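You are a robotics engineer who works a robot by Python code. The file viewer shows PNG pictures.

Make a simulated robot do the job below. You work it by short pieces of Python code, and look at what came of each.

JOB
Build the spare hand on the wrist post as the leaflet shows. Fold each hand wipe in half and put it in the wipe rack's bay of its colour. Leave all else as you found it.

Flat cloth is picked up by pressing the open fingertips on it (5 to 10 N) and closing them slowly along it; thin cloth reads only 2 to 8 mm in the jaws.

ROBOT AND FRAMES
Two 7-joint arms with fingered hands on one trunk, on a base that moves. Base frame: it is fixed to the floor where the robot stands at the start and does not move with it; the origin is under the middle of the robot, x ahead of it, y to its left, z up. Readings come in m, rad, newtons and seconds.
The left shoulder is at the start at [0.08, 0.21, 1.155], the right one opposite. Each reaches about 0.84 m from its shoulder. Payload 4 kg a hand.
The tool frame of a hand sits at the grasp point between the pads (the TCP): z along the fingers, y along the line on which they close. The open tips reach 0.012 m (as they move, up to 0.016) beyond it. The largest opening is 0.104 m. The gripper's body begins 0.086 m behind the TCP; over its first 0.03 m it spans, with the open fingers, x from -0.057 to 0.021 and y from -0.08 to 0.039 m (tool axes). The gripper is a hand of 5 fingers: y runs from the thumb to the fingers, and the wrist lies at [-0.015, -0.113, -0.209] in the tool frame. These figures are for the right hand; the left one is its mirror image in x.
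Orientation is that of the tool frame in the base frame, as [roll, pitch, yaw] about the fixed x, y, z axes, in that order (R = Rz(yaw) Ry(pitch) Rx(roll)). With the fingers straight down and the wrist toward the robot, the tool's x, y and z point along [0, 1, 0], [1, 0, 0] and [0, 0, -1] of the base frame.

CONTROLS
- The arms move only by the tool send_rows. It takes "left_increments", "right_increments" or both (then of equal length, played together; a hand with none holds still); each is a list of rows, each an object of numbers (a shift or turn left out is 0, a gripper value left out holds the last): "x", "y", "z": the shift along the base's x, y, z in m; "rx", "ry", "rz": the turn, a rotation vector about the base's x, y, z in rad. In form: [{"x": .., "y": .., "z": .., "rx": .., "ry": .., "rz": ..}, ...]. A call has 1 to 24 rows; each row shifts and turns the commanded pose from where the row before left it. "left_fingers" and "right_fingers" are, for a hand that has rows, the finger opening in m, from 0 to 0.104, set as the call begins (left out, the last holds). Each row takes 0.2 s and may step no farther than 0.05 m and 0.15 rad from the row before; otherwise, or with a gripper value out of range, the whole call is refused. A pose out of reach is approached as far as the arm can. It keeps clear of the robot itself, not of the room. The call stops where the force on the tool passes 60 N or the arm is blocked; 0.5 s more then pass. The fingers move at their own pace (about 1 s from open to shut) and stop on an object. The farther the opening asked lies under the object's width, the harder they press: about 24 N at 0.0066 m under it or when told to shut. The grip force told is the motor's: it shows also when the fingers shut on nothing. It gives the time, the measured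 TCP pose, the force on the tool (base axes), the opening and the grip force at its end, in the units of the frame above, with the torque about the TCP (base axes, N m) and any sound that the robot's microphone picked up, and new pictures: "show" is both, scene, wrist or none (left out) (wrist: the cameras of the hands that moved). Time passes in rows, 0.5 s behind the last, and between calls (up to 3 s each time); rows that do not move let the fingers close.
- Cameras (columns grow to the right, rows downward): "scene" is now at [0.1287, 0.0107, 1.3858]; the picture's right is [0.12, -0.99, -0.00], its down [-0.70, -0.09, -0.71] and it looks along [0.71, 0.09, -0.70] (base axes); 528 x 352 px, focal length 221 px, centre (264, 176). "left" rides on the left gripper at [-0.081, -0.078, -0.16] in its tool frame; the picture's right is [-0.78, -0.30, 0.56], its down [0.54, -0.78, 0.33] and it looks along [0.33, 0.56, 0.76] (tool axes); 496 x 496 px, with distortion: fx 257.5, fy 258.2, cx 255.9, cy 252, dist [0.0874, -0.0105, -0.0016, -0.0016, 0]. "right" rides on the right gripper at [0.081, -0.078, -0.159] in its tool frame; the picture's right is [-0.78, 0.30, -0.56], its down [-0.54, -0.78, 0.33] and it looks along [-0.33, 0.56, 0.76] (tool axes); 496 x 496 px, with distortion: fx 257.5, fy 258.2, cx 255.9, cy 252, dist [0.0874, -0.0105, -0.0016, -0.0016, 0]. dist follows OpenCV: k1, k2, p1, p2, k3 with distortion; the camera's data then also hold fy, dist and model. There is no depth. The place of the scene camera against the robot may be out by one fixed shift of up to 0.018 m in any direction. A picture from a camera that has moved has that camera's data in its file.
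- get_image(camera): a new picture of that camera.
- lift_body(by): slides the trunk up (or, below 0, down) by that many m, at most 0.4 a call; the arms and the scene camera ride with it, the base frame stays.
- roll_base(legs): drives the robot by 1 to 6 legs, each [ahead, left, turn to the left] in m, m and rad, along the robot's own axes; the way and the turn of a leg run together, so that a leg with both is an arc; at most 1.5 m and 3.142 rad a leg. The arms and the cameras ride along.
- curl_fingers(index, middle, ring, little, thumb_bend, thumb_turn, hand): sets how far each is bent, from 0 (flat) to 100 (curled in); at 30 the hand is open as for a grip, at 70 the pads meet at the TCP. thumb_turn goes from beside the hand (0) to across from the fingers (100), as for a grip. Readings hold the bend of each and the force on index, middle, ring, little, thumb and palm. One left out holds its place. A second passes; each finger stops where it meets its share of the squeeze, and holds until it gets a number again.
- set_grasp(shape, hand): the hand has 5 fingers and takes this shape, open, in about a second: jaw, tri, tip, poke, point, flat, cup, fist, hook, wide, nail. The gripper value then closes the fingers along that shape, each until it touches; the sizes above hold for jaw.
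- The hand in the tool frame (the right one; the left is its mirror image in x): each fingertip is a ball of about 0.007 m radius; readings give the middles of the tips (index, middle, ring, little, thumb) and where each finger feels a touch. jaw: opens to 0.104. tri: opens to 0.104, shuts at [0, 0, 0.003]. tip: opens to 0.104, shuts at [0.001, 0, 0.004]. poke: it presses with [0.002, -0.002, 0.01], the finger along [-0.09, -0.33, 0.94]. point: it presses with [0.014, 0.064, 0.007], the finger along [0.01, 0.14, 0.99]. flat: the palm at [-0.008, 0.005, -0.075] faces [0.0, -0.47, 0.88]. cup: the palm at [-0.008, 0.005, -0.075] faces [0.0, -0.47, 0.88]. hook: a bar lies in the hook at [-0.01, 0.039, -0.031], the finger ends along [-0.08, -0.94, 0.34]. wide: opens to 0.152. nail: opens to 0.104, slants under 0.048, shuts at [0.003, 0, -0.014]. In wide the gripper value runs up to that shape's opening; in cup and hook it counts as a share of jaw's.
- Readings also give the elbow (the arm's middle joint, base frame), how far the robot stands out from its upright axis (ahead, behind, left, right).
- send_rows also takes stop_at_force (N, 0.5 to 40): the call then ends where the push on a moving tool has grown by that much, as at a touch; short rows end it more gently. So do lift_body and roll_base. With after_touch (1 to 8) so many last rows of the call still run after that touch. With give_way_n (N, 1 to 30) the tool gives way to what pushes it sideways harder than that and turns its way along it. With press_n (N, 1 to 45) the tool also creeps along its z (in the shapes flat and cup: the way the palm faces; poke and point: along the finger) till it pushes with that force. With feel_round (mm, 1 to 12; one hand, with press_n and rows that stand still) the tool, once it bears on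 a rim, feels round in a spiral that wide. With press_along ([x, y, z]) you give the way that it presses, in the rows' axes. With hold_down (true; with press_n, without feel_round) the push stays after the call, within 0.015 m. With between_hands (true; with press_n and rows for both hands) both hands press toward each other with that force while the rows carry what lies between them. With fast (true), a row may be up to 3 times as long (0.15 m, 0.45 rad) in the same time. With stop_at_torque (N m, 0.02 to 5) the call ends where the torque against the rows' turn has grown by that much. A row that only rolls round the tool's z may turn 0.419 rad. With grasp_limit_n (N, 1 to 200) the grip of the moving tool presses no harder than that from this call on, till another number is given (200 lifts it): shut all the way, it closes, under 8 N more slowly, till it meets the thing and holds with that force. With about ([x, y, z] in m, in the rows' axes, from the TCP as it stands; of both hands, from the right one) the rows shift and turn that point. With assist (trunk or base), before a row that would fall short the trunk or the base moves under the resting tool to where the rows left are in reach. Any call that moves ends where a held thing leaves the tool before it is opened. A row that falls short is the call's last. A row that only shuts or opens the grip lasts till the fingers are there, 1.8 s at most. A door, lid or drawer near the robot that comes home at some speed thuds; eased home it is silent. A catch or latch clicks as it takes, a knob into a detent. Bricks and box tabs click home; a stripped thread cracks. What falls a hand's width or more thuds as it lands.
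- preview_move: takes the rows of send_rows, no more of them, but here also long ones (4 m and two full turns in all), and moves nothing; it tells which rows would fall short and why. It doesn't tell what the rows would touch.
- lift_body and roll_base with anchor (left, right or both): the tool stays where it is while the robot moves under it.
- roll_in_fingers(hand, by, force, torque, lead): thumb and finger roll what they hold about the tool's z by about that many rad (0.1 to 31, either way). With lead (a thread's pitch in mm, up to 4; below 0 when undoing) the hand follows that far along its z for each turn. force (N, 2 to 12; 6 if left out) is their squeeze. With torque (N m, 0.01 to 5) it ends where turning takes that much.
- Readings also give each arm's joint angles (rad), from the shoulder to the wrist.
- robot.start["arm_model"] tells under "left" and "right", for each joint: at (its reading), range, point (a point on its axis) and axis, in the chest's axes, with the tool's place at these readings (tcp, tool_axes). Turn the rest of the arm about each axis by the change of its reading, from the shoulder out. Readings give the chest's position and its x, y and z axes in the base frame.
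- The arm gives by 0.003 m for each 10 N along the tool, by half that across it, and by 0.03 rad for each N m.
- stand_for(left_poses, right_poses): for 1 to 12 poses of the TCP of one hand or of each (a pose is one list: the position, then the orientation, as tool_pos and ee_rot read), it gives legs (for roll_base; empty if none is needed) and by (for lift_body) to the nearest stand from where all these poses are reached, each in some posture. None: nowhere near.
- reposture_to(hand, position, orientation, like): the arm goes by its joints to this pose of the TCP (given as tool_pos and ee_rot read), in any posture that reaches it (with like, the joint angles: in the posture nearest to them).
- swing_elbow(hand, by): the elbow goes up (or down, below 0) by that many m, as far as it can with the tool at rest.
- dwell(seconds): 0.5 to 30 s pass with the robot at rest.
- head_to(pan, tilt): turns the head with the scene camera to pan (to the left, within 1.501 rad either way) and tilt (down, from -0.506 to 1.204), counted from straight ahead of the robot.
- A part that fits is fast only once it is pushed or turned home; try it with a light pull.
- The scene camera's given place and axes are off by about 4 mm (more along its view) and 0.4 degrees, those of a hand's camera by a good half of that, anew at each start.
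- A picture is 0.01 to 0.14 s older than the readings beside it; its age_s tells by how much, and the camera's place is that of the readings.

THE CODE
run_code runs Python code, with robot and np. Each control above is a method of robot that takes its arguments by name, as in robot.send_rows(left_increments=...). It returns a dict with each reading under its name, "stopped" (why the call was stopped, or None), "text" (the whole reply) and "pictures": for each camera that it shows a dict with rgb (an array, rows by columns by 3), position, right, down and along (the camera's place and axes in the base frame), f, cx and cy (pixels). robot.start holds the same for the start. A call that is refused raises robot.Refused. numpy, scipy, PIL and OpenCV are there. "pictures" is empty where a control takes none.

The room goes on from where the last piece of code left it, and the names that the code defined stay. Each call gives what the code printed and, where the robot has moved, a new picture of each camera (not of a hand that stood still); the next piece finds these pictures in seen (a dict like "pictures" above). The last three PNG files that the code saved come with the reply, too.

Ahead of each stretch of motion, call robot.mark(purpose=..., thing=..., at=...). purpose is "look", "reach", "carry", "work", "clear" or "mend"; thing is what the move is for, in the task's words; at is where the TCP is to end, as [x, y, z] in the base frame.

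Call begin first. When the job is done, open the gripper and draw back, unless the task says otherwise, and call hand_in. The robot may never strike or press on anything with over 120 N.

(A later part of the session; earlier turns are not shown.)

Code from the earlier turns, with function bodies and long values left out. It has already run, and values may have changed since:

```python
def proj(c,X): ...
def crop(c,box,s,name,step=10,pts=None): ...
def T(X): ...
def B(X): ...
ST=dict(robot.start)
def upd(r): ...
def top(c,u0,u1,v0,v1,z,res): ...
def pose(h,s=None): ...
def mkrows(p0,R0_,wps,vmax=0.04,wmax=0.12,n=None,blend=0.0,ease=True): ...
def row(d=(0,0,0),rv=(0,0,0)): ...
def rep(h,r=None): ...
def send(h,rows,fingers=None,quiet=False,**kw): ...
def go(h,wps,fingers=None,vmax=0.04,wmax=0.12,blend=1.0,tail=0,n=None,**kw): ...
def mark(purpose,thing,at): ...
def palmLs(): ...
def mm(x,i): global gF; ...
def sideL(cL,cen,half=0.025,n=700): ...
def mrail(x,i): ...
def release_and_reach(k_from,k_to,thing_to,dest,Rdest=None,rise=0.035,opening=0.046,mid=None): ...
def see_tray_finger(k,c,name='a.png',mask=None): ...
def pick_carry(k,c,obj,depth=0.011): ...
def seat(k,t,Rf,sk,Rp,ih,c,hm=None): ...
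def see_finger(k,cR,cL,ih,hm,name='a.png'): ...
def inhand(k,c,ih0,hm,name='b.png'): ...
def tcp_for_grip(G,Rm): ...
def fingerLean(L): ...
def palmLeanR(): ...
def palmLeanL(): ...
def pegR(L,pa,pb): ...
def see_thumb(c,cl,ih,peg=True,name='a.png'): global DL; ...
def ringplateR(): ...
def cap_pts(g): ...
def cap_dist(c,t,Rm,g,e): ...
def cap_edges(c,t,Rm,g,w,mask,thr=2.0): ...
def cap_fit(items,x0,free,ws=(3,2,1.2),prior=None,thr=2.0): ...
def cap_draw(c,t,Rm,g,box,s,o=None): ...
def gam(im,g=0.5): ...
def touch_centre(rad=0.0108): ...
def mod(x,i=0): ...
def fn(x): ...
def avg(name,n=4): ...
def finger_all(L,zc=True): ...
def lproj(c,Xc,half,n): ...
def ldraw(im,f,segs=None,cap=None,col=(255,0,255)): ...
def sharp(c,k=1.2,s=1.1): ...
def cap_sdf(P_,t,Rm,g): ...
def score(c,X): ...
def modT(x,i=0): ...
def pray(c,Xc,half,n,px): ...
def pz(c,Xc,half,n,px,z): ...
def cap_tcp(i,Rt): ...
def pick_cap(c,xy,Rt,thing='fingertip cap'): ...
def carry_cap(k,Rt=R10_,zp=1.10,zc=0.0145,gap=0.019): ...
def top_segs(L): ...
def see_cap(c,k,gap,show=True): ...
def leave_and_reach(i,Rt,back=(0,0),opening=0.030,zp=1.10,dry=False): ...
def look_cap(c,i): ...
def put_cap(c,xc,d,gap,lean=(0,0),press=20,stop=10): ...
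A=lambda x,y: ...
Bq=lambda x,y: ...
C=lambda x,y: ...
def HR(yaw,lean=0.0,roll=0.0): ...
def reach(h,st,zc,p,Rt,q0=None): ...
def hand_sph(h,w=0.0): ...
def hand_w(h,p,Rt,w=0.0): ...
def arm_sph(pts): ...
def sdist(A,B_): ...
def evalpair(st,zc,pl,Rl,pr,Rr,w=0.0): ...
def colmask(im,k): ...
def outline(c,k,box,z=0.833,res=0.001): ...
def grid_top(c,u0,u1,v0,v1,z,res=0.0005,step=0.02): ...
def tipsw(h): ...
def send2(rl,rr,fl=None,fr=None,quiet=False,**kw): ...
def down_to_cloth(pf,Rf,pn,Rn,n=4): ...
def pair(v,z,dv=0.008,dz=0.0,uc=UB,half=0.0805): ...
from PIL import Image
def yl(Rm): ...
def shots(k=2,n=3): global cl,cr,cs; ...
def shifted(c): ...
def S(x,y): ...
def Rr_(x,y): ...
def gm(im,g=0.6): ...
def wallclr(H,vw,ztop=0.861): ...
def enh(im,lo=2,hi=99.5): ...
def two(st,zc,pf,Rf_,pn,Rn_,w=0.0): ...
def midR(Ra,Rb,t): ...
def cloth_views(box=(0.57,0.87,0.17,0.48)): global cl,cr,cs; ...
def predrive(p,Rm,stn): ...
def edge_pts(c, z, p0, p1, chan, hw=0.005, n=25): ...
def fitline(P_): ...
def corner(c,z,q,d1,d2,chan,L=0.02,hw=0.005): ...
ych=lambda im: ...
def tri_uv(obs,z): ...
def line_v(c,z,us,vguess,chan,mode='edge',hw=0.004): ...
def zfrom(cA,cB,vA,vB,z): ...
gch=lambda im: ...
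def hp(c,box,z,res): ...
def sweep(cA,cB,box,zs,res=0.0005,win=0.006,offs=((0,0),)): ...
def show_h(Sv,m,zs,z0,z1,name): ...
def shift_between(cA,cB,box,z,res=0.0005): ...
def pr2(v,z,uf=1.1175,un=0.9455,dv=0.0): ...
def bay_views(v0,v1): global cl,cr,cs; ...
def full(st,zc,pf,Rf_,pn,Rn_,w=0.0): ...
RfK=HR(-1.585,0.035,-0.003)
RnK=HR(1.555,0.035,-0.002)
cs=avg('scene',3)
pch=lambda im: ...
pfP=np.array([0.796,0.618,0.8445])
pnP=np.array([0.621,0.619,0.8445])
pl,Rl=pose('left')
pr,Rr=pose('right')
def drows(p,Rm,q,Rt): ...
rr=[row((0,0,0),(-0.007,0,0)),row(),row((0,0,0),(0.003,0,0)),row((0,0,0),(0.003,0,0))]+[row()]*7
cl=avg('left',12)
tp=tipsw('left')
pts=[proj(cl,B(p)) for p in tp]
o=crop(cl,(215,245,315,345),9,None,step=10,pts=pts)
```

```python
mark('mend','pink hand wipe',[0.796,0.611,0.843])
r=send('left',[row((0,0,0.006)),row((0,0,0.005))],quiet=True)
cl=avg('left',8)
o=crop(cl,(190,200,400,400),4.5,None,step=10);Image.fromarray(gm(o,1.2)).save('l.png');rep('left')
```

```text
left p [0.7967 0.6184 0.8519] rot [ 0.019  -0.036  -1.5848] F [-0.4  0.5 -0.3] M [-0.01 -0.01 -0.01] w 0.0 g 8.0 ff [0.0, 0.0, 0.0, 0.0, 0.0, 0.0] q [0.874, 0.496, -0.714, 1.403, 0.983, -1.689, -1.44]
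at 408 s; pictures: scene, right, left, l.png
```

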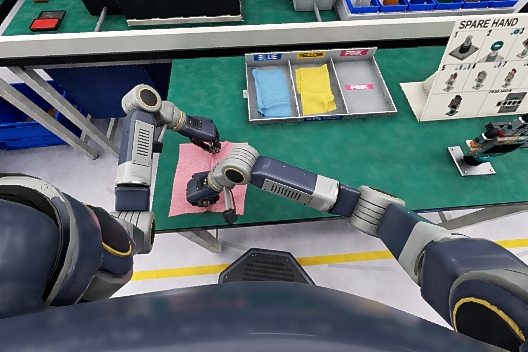

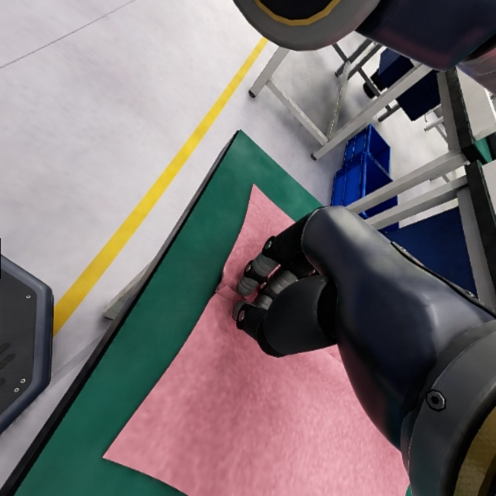

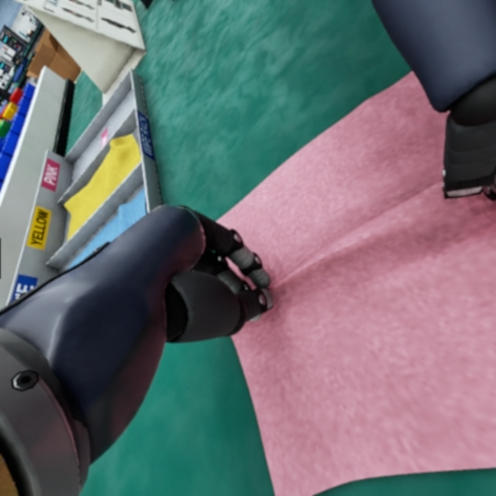

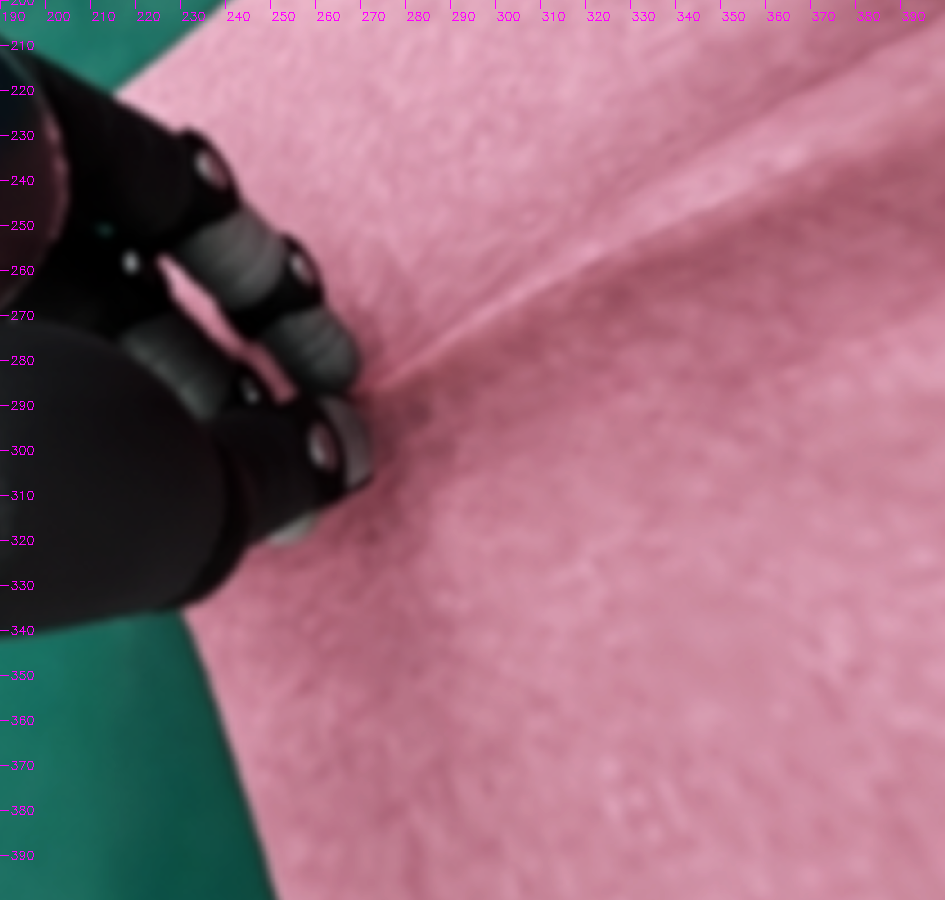

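```python
mark('work','pink hand wipe',[0.80,0.615,1.0])
pl,Rl=pose('left');pr,Rr=pose('right')
rl=[row()]*2+mkrows(pl,Rl,[([0.796,0.621,0.895],None)],n=5)
rr=[row()]*2+mkrows(pr,Rr,[([0.622,0.617,0.895],None)],n=5)
r=send2(rl,rr,0.0,0.0,grasp_limit_n=16)
cloth_views((0.56,0.88,0.46,0.78))
print(tipsw('left'));print(tipsw('right'))
```

```text
left p [0.7944 0.6217 0.8945] rot [ 0.019  -0.036  -1.5848] F [ 0.6 -0.6  0.8] M [ 0.    0.   -0.02] w 0.0 g 15.9 ff [0.1, 0.1, 0.1, 0.0, 0.0, 0.0] q [0.866, 0.548, -0.681, 1.491, 1.025, -1.782, -1.346]
right p [0.622  0.614  0.8905] rot [-0.024  -0.0277  1.5563] F [ 0.4  1.3 -0.5] M [ 0.02  0.02 -0.03] w 0.0014 g 16.4 ff [0.0, 0.1, 0.1, 0.0, 0.0, 0.0] q [-0.182, 0.709, -1.143, 1.513, 0.86, -1.183, -0.401]
  >> left joints allow a turn about the tool's z of: [2.269, -1.92]
  >> right joints allow a turn about the tool's z of: [1.745, -1.92]
[[0.7884 0.604  0.8912]
 [0.805  0.6253 0.8948]
 [0.823  0.6178 0.8952]
 [0.8374 0.6161 0.9078]
 [0.7932 0.6113 0.8968]]
[[0.6176 0.6216 0.8873]
 [0.6319 0.6138 0.8868]
 [0.6503 0.6138 0.8914]
 [0.6639 0.6151 0.9043]
 [0.6198 0.6082 0.8896]]
at 410 s; pictures: scene, right, left, t.png, r.png, l.png
```

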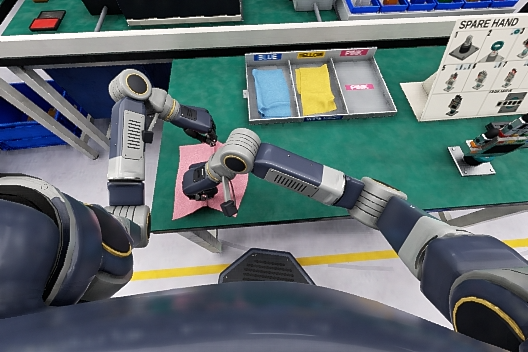

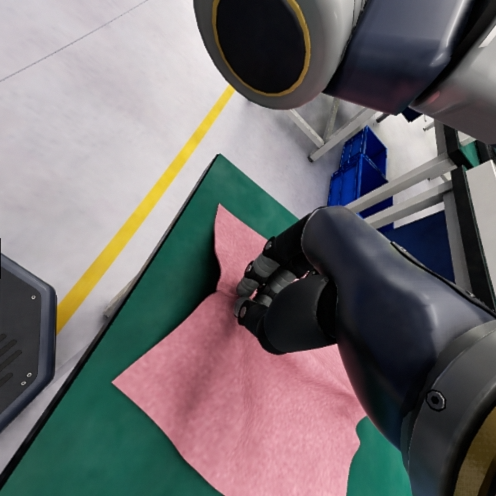

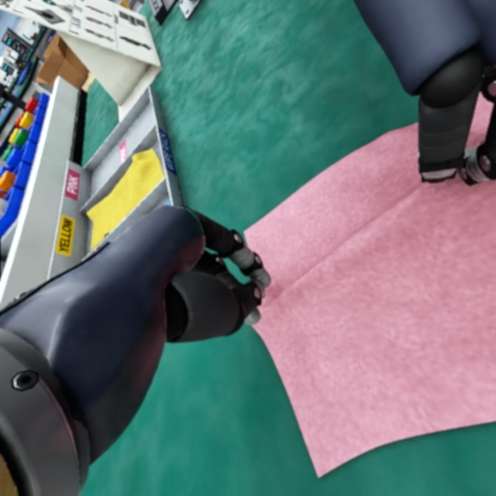

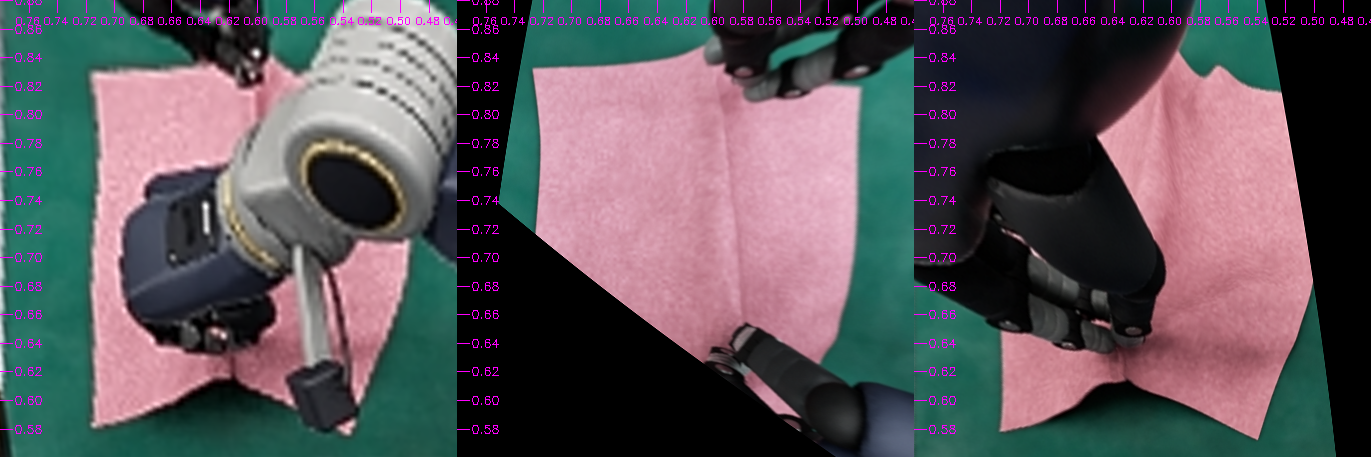

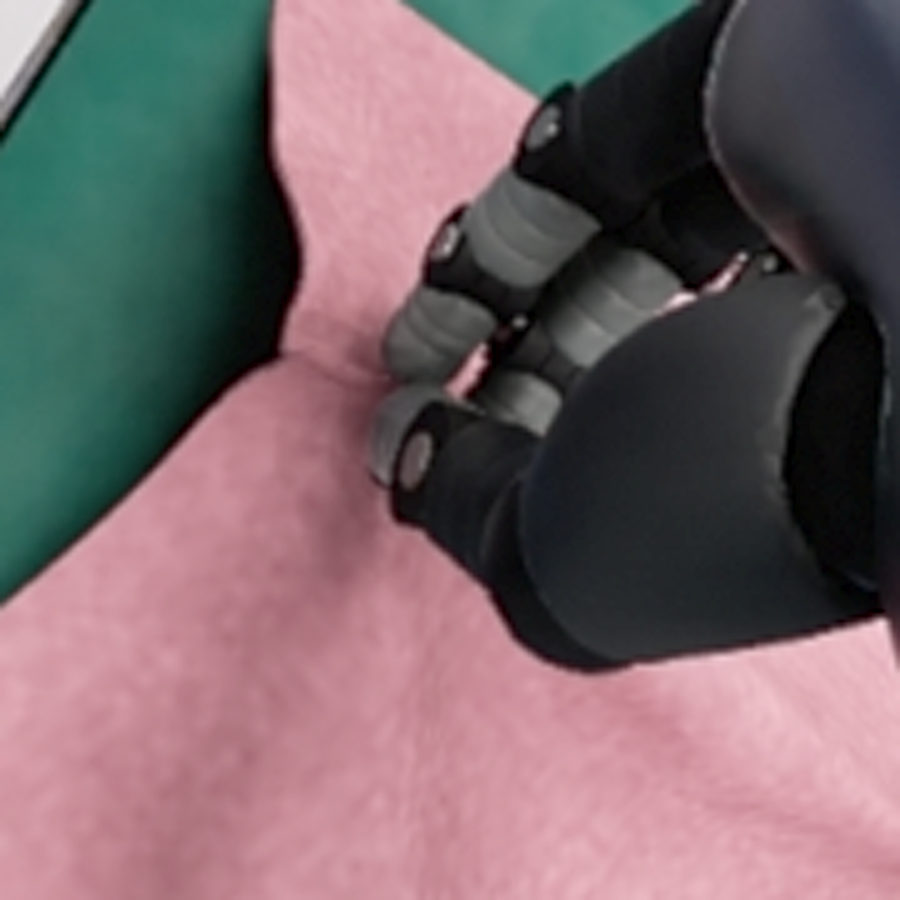

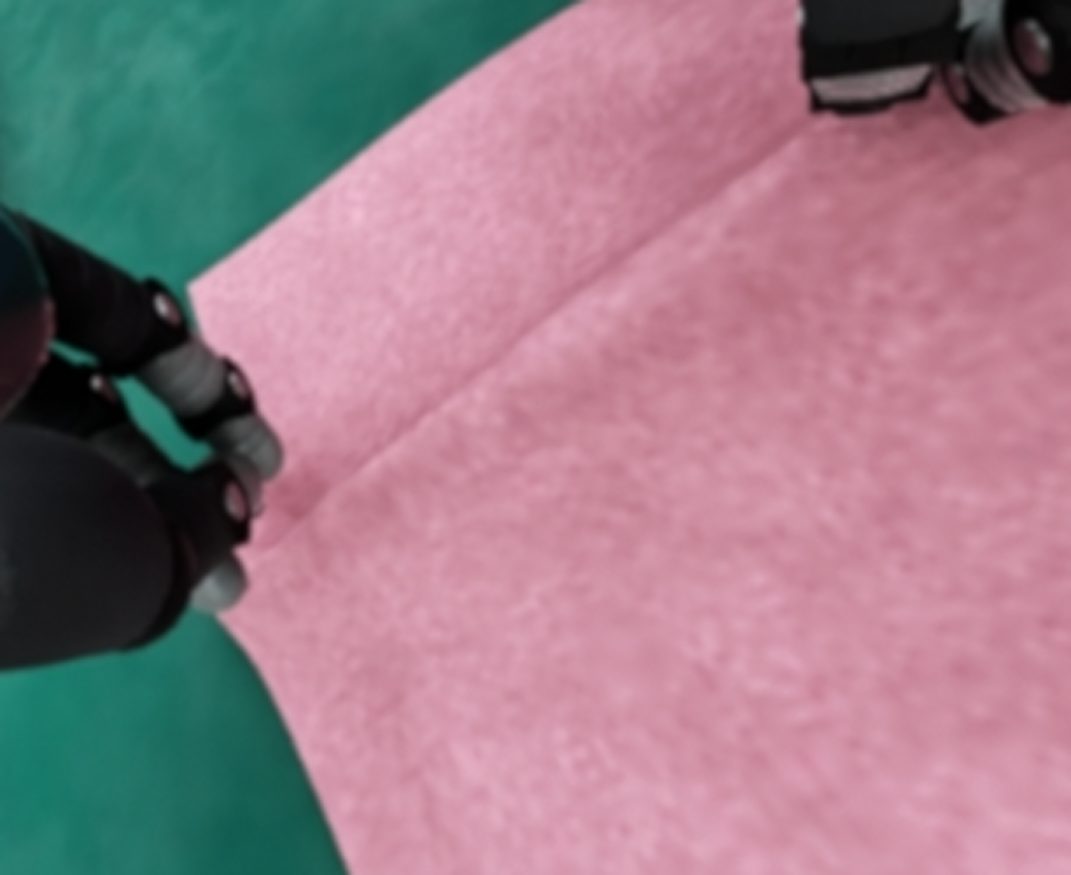

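```python
pr,Rr=pose('right')
for zr in (0.89,0.875,0.86):
    print(zr,sdist(hand_w('left',np.array([0.789,0.606,0.842]),RfK,0.05),hand_w('right',np.array([0.622,0.614,zr]),Rr,0.0)))
cl=avg('left',6);cs=avg('scene',8);cr=avg('right',6)
a=top(cl,0.72,0.87,0.48,0.74,0.833,0.0005);b=top(shifted(cs),0.72,0.87,0.48,0.74,0.833,0.0005);c_=top(cr,0.72,0.87,0.48,0.74,0.833,0.0005)
def enh2(im):
    g=im.astype(float).mean(-1);m=pch(im.astype(float))>30;a,b=np.percentile(g[m],[3,99.5]);return np.dstack([(np.clip((g-a)/(b-a),0,1)*255).astype(np.uint8)]*3)
Image.fromarray(np.concatenate([np.concatenate([x,enh2(x)],1) for x in (a,b,c_)],0)).save('t.png')
print(T(cl['position']),T(cs['position']),T(cr['position']))
```

```text
0.89 0.025125289634427686
0.875 0.03378565593912643
0.86 0.04339807460002221
[0.7105 0.7018 1.0508] [0.4035 0.461  1.4527] [0.5339 0.5366 1.0487]
at 410 s; pictures: t.png
```

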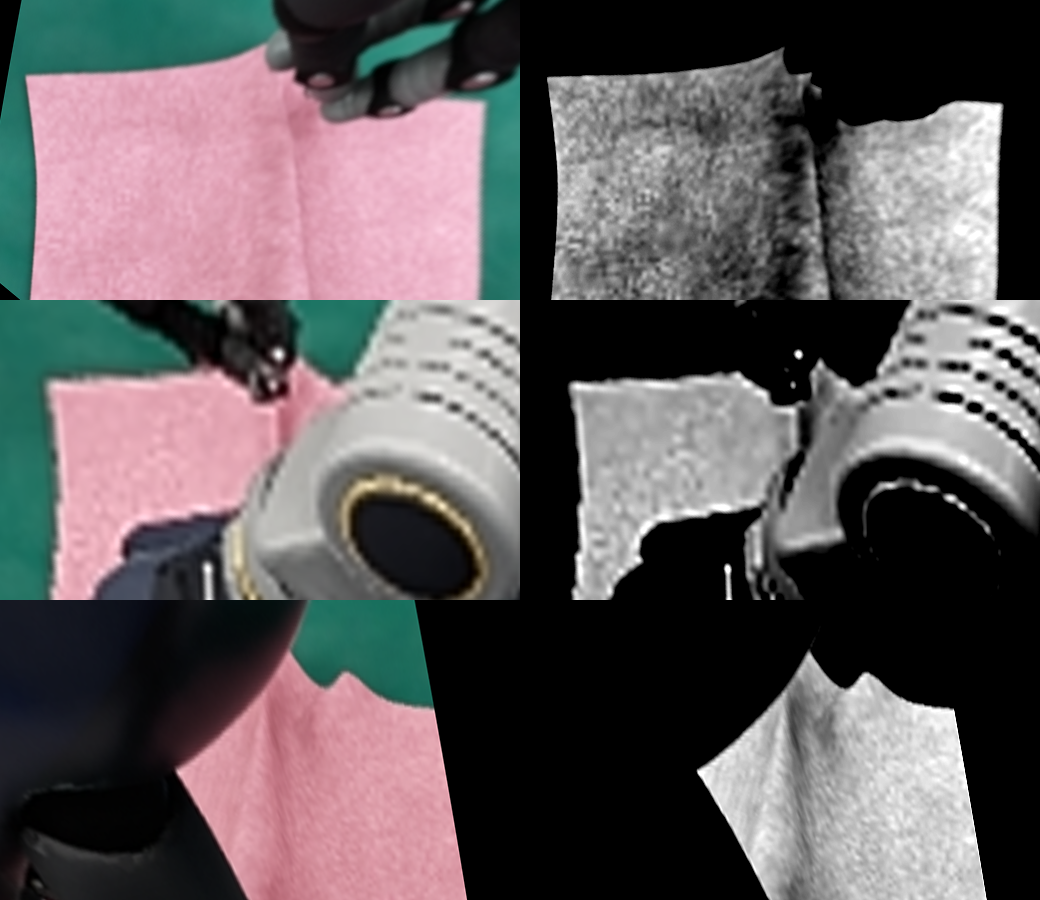

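```python
mark('mend','pink hand wipe',[0.786,0.603,0.843])
RfK=HR(-1.60,0.035,0.001)
pl,Rl=pose('left')
rows=mkrows(pl,Rl,[([0.787,0.604,0.876],RfK)],n=3)+[row((-0.001,-0.001,-0.013)),row((0,0,-0.010)),row((0,0,-0.006)),row((0,0,-0.0025))]
r=send('left',rows,0.05,quiet=True)
r=send('left',[row()]*5,press_n=7)
print(tipsw('left'),yl(pose('left')[1]))
```

```text
left p [0.7879 0.6014 0.842 ] rot [ 0.0228 -0.0322 -1.5927] F [-0.3  0.8  6.4] M [-0.12  0.04  0.01] w 0.0497 g 0.0 ff [0.0, 0.0, 0.1, 0.0, 0.1, 0.0] q [0.852, 0.45, -0.719, 1.429, 0.946, -1.67, -1.429]
  >> left joints allow a turn about the tool's z of: [2.269, -1.222]
[[0.7812 0.57   0.8381]
 [0.7983 0.5692 0.8381]
 [0.8134 0.5679 0.8434]
 [0.8282 0.5658 0.8552]
 [0.7885 0.6342 0.8391]] [-1.593  0.035 -0.006]
at 413 s; pictures: scene, left
```

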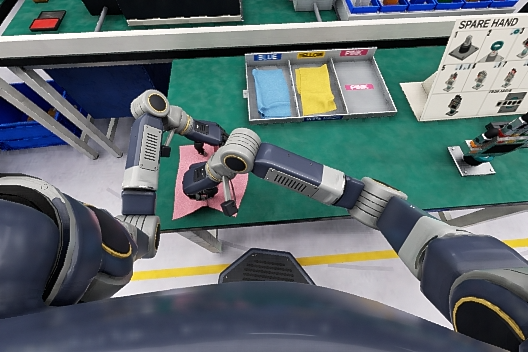

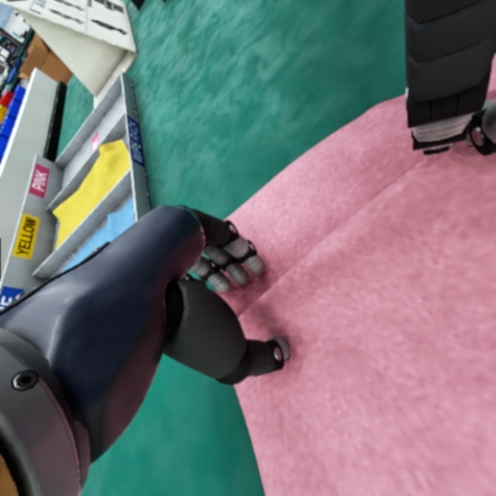

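```python
mark('work','pink hand wipe',[0.787,0.602,0.843])
r=send('left',[row((0,0,0),(-0.009,0,0)),row((0,0,0),(-0.002,0,0)),row((0,0,0),(-0.002,0,0))]+[row()]*11,0.0,press_n=6.5,grasp_limit_n=7.9)
print(tipsw('left'),ST['left_bend'])
cloth_views((0.56,0.88,0.46,0.78))
o=crop(cl,(190,200,400,400),4.5,None,step=10);Image.fromarray(gm(o,1.2)).save('l.png')
```

```text
left p [0.7876 0.6032 0.8436] rot [ 0.0228 -0.0292 -1.5997] F [0.5 1.  3.6] M [0.04 0.   0.  ] w 0.002 g 7.6 ff [0.1, 0.0, 0.0, 0.0, 0.0, 0.0] q [0.852, 0.454, -0.717, 1.428, 0.949, -1.676, -1.435]
  >> left joints allow a turn about the tool's z of: [2.269, -1.222]
[[0.7806 0.5814 0.8409]
 [0.7985 0.6017 0.8387]
 [0.8145 0.5944 0.8439]
 [0.8298 0.5923 0.8567]
 [0.785  0.6078 0.8406]] [59.0, 71.0, 69.0, 69.0, 70.0, 100.0]
at 417 s; pictures: scene, left, t.png, r.png, l.png
```

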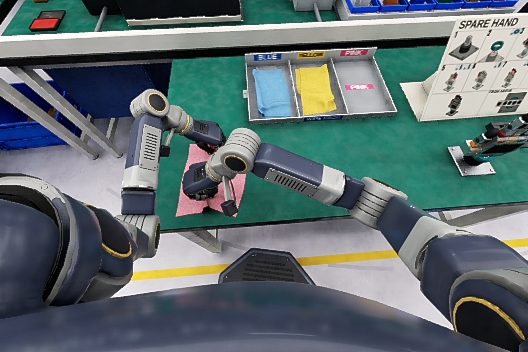

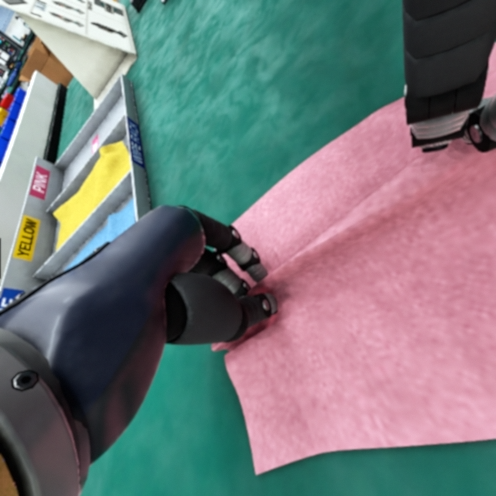

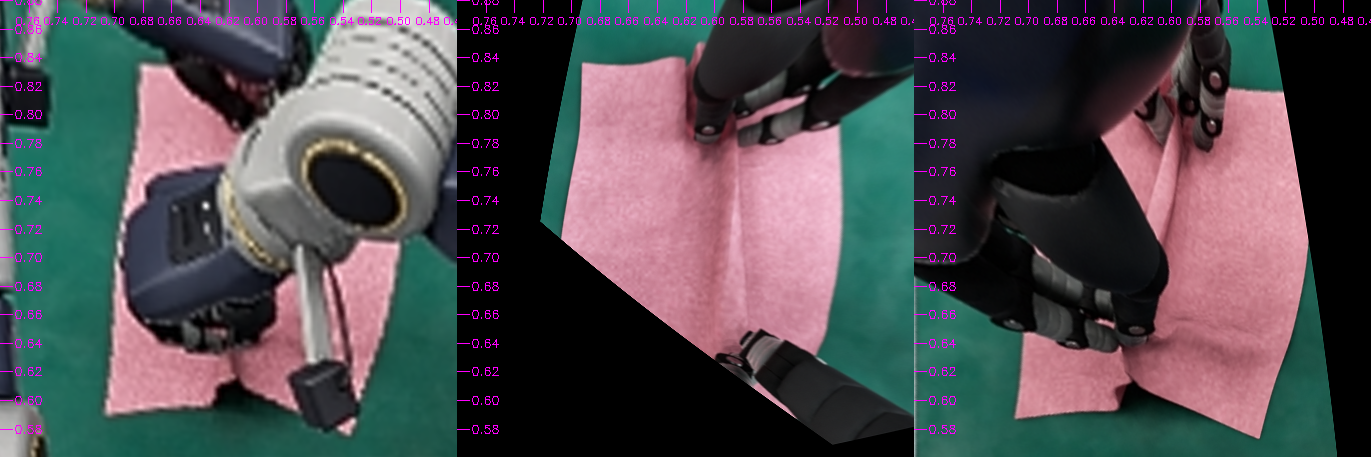

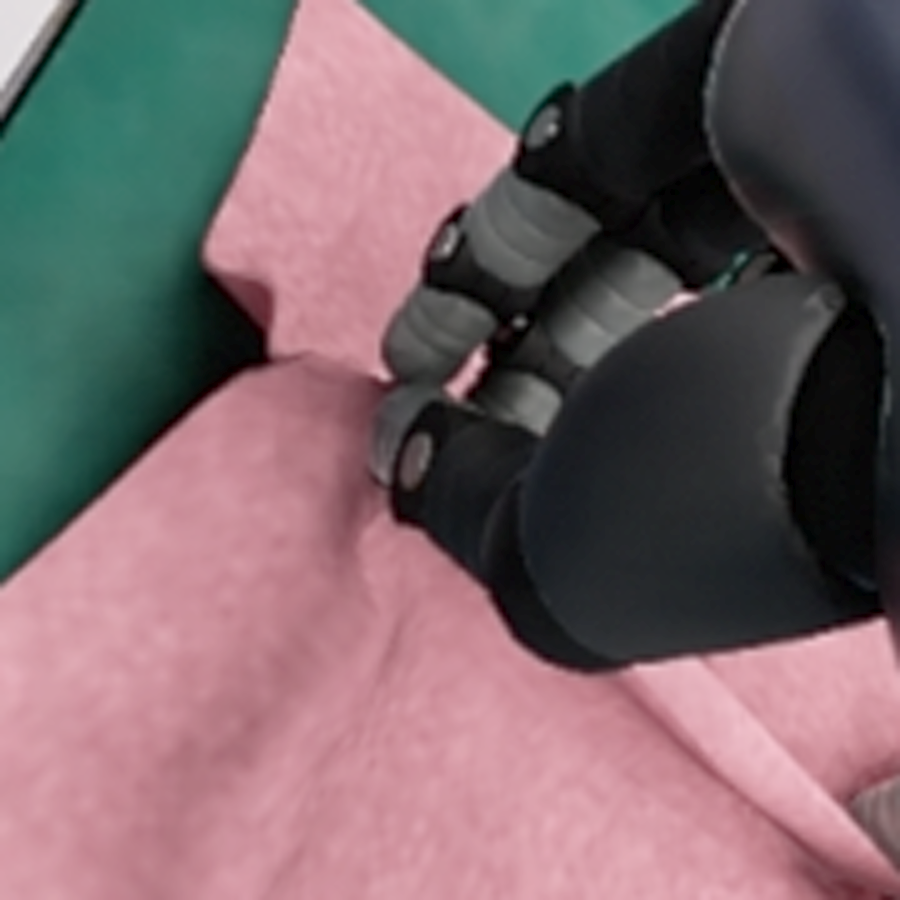

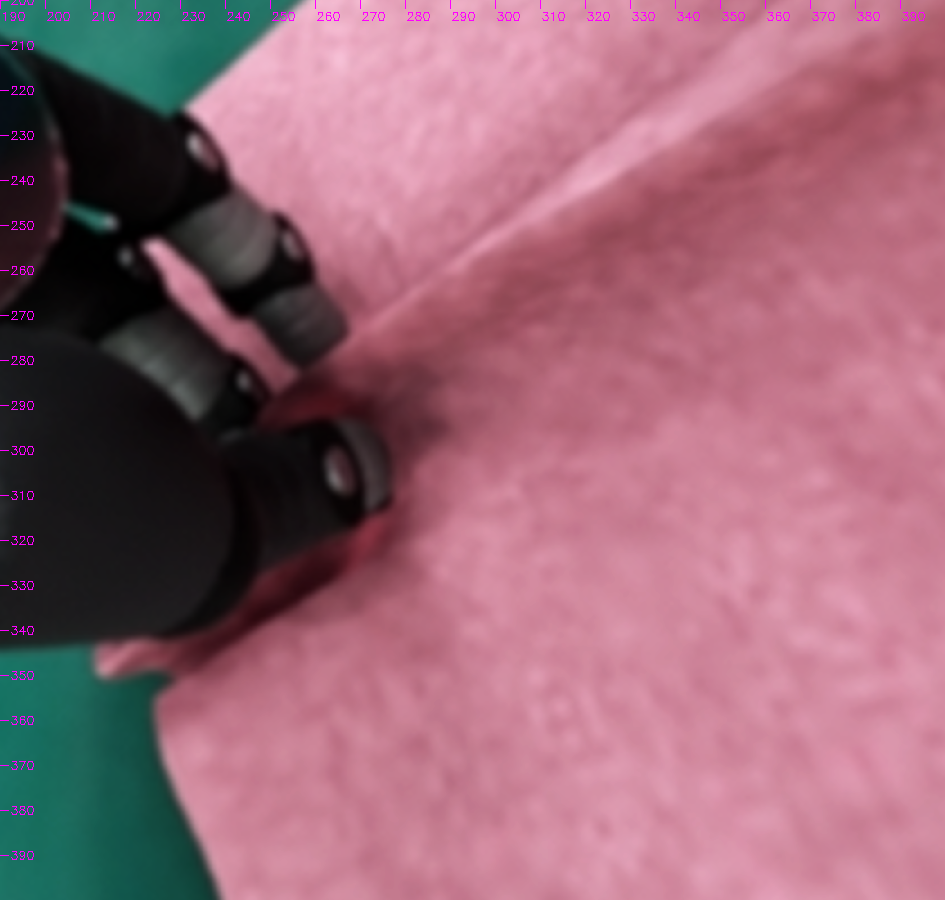

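```python
r=go('left',[([0.789,0.606,0.862],None),([0.793,0.612,0.895],None)],n=6,tail=1)
print(tipsw('left'),ST['left_bend'],ST['left_fingertips'])
cloth_views((0.56,0.88,0.46,0.78))
o=crop(cl,(190,200,400,400),4.5,None,step=10);Image.fromarray(gm(o,1.2)).save('l.png')
```

```text
left p [0.7929 0.6108 0.8935] rot [ 0.0203 -0.0331 -1.6007] F [-1.2 -0.7 -1. ] M [-0.01  0.    0.  ] w 0.0003 g 8.1 ff [0.0, 0.1, 0.1, 0.1, 0.0, 0.0] q [0.84, 0.536, -0.674, 1.499, 1.011, -1.784, -1.34]
  >> left joints allow a turn about the tool's z of: [2.269, -1.92]
[[0.7864 0.5903 0.8907]
 [0.8043 0.6105 0.8888]
 [0.8194 0.6028 0.893 ]
 [0.8336 0.6001 0.907 ]
 [0.7888 0.6069 0.892 ]] [59.0, 71.0, 70.0, 70.0, 70.0, 100.0] [[-0.006, 0.0207, 0.0028], [0.0112, -0.0001, 0.0051], [0.0267, 0.0072, 0.0015], [0.0414, 0.0096, -0.012], [-0.004, 0.004, 0.0014]]
at 419 s; pictures: scene, left, t.png, r.png, l.png
```

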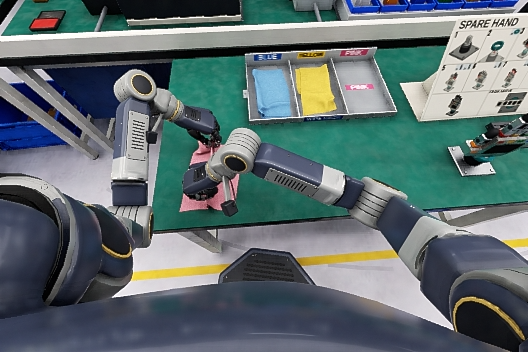

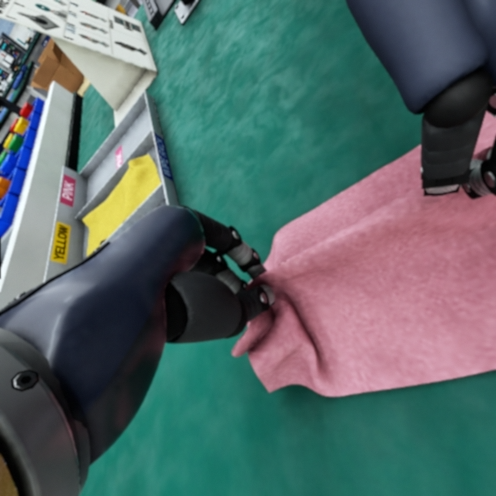

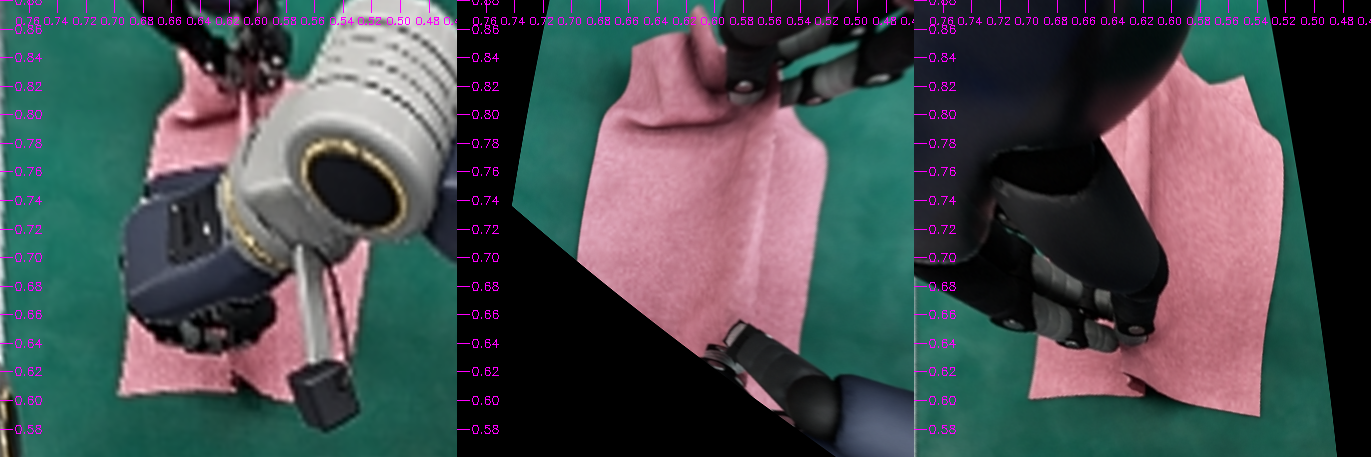

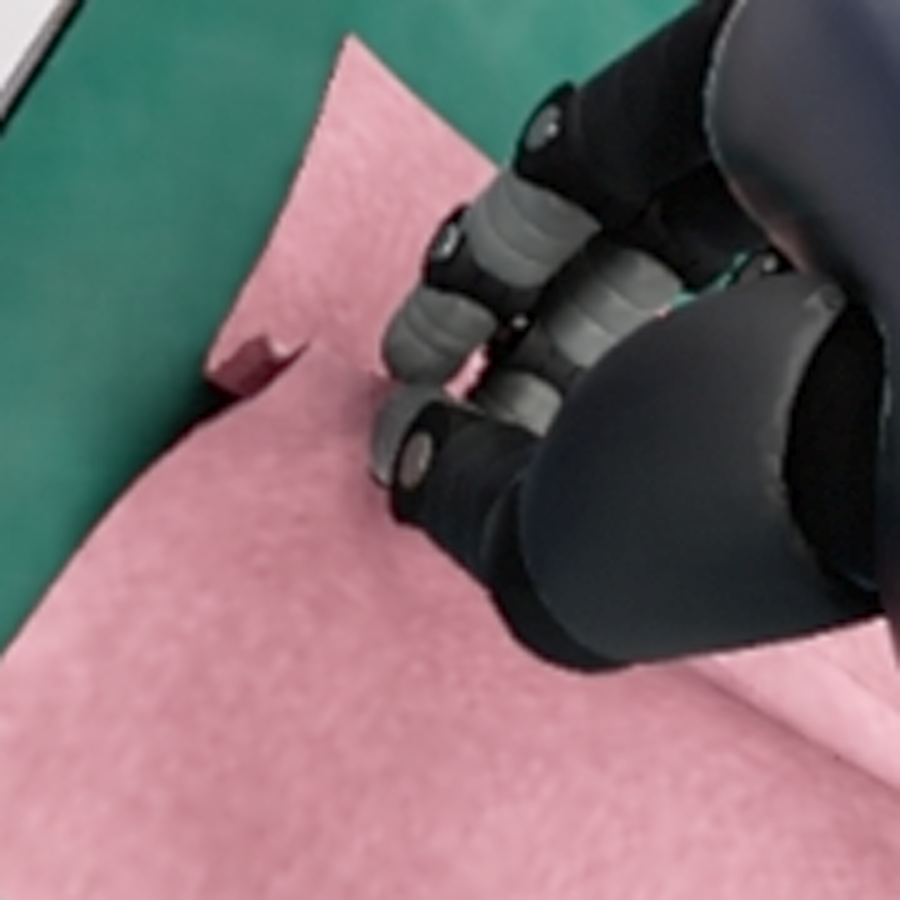

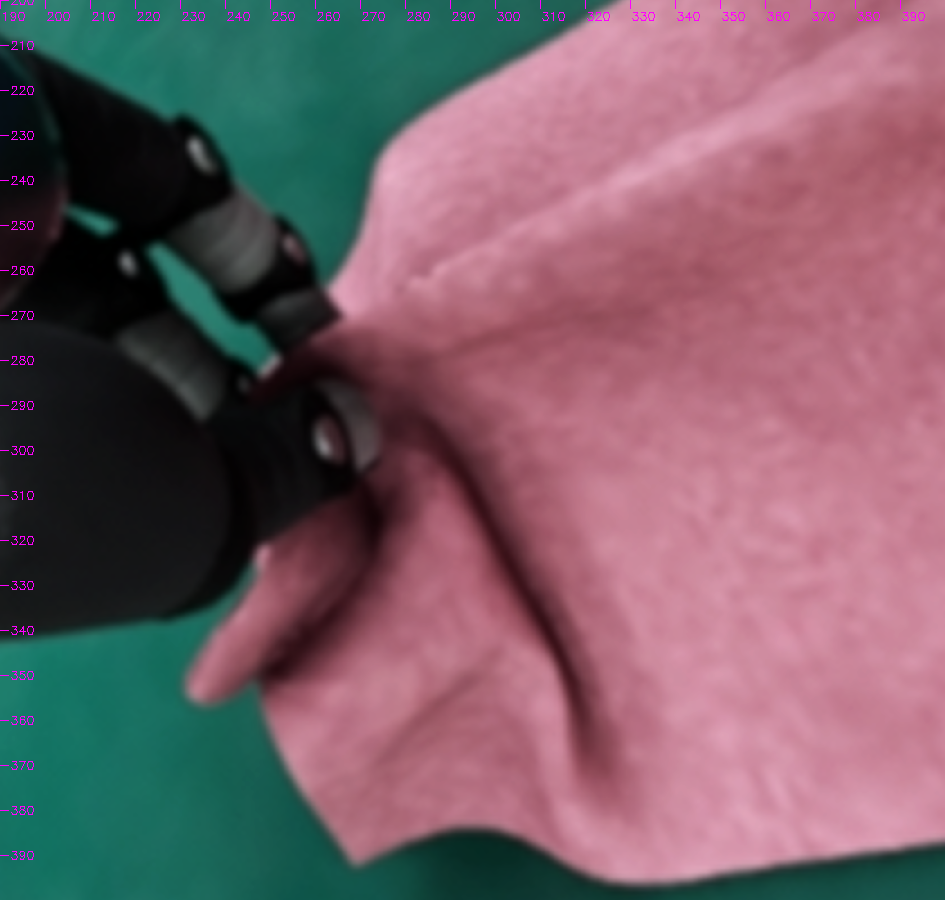

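```python
r=upd(robot.curl_fingers(middle=54,ring=54,little=54,hand='left'))
rep('left',r);print(ST['left_bend'],ST['left_fingertips'])
cloth_views((0.56,0.88,0.46,0.78))
o=crop(cl,(190,200,400,400),4.5,None,step=10);Image.fromarray(gm(o,1.2)).save('l.png')
```

```text
left p [0.7929 0.6108 0.8931] rot [ 0.0203 -0.0331 -1.6007] F [-0.4 -0.  -0.1] M [-0.   -0.02 -0.02] w 0.0006 g 0.1 ff [0.1, 0.1, 0.0, 0.0, 0.1, 0.1] q [0.84, 0.536, -0.674, 1.499, 1.011, -1.782, -1.342]
[59.0, 70.0, 65.0, 61.0, 70.0, 100.0] [[-0.0056, 0.0218, 0.0042], [0.0114, 0.0064, 0.0029], [0.0267, 0.0143, 0.0023], [0.0412, 0.0205, -0.0114], [-0.0036, 0.007, -0.0003]]
at 420 s; pictures: scene, t.png, r.png, l.png
```

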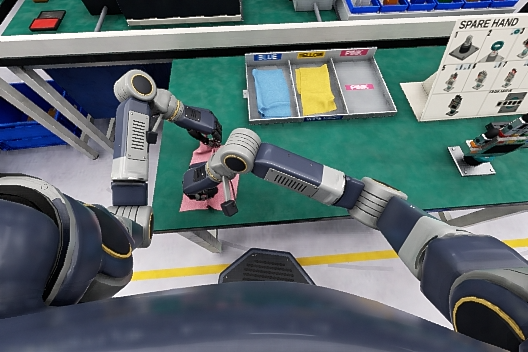

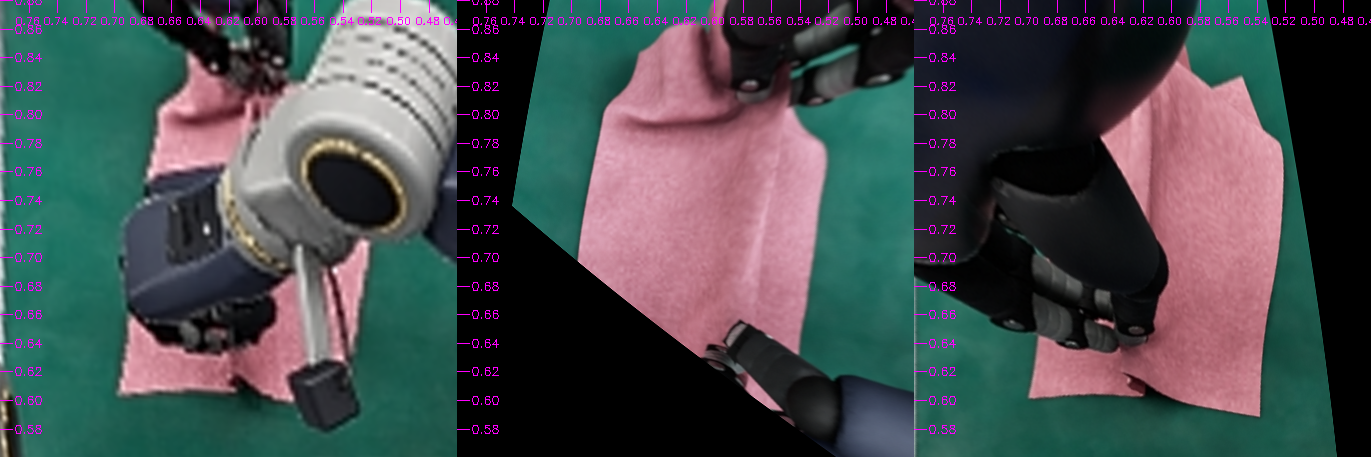

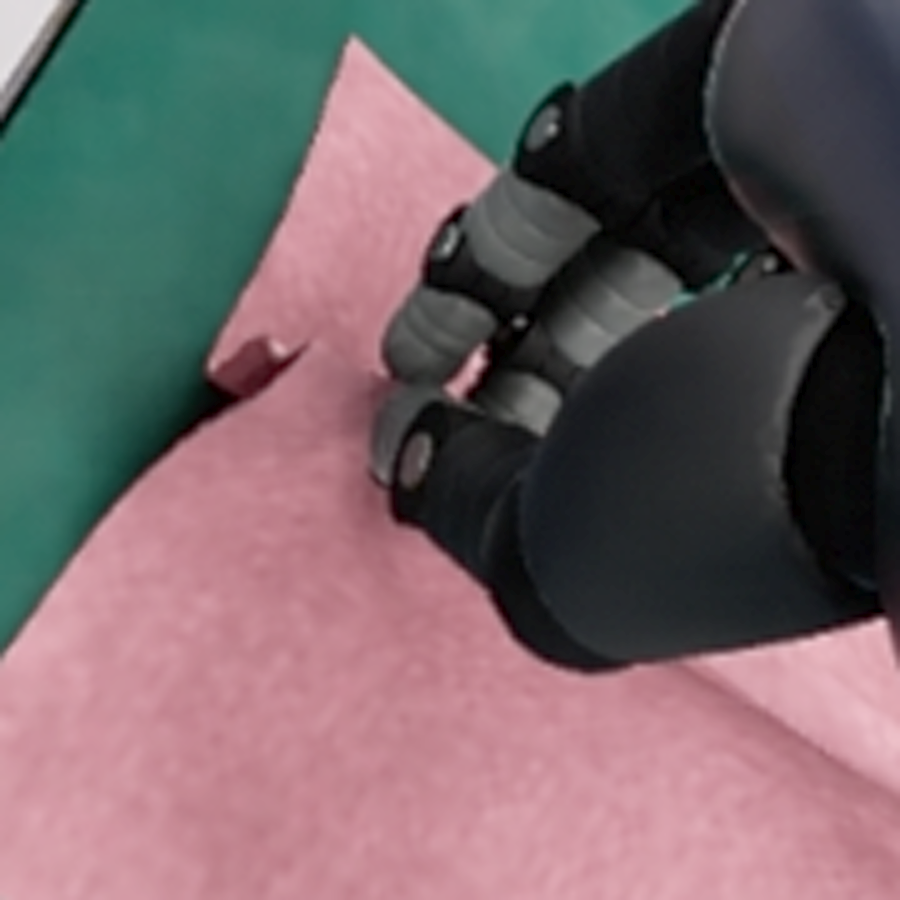

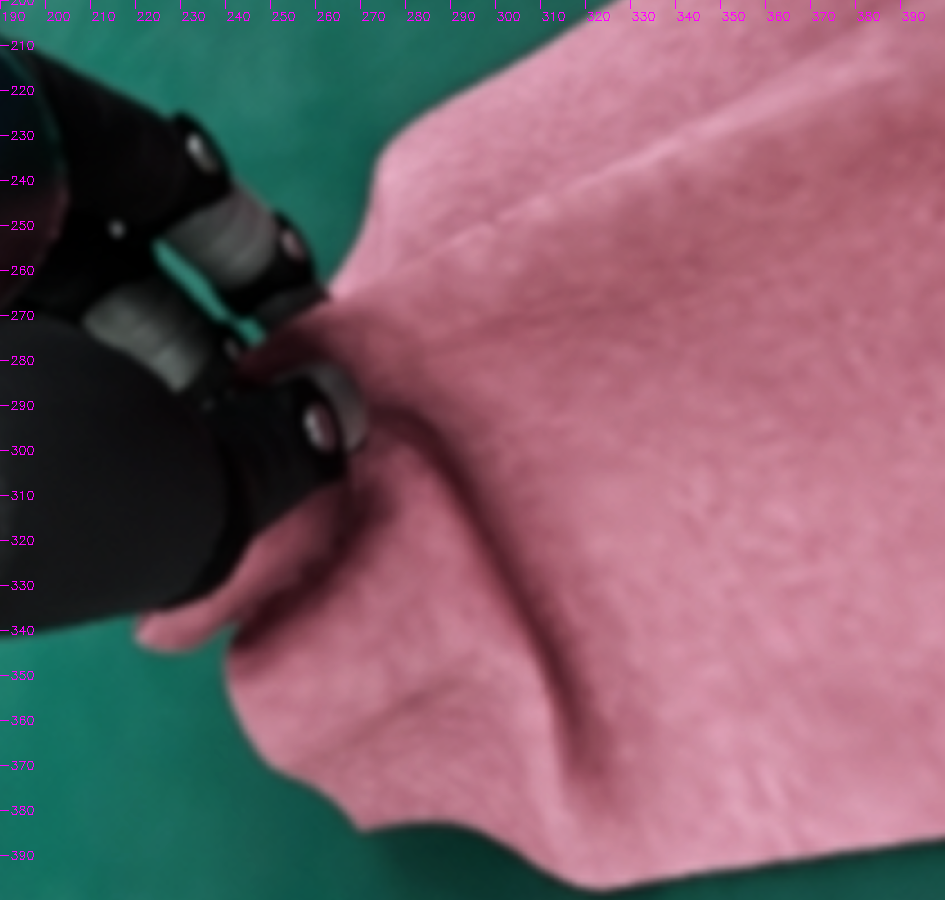

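```python
r=upd(robot.dwell(seconds=0.5))
rep('left',r);print(ST['left_bend'],ST['left_fingertips'])
cloth_views((0.56,0.88,0.46,0.78))
o=crop(cl,(190,200,400,400),4.5,None,step=10);Image.fromarray(gm(o,1.2)).save('l.png')
```

```text
left p [0.7929 0.6108 0.8931] rot [ 0.0203 -0.0331 -1.6007] F [-1.3  0.4  0.2] M [0.04 0.01 0.  ] w 0.0004 g 0.1 ff [0.0, 0.1, 0.0, 0.1, 0.1, 0.0] q [0.84, 0.536, -0.674, 1.499, 1.011, -1.782, -1.342]
[58.0, 68.0, 62.0, 57.0, 71.0, 100.0] [[-0.0063, 0.0226, 0.0041], [0.0112, 0.0098, 0.0026], [0.0263, 0.0177, -0.0002], [0.0413, 0.0263, -0.0112], [-0.0039, 0.0081, -0.0016]]
at 420 s; pictures: scene, t.png, r.png, l.png
```

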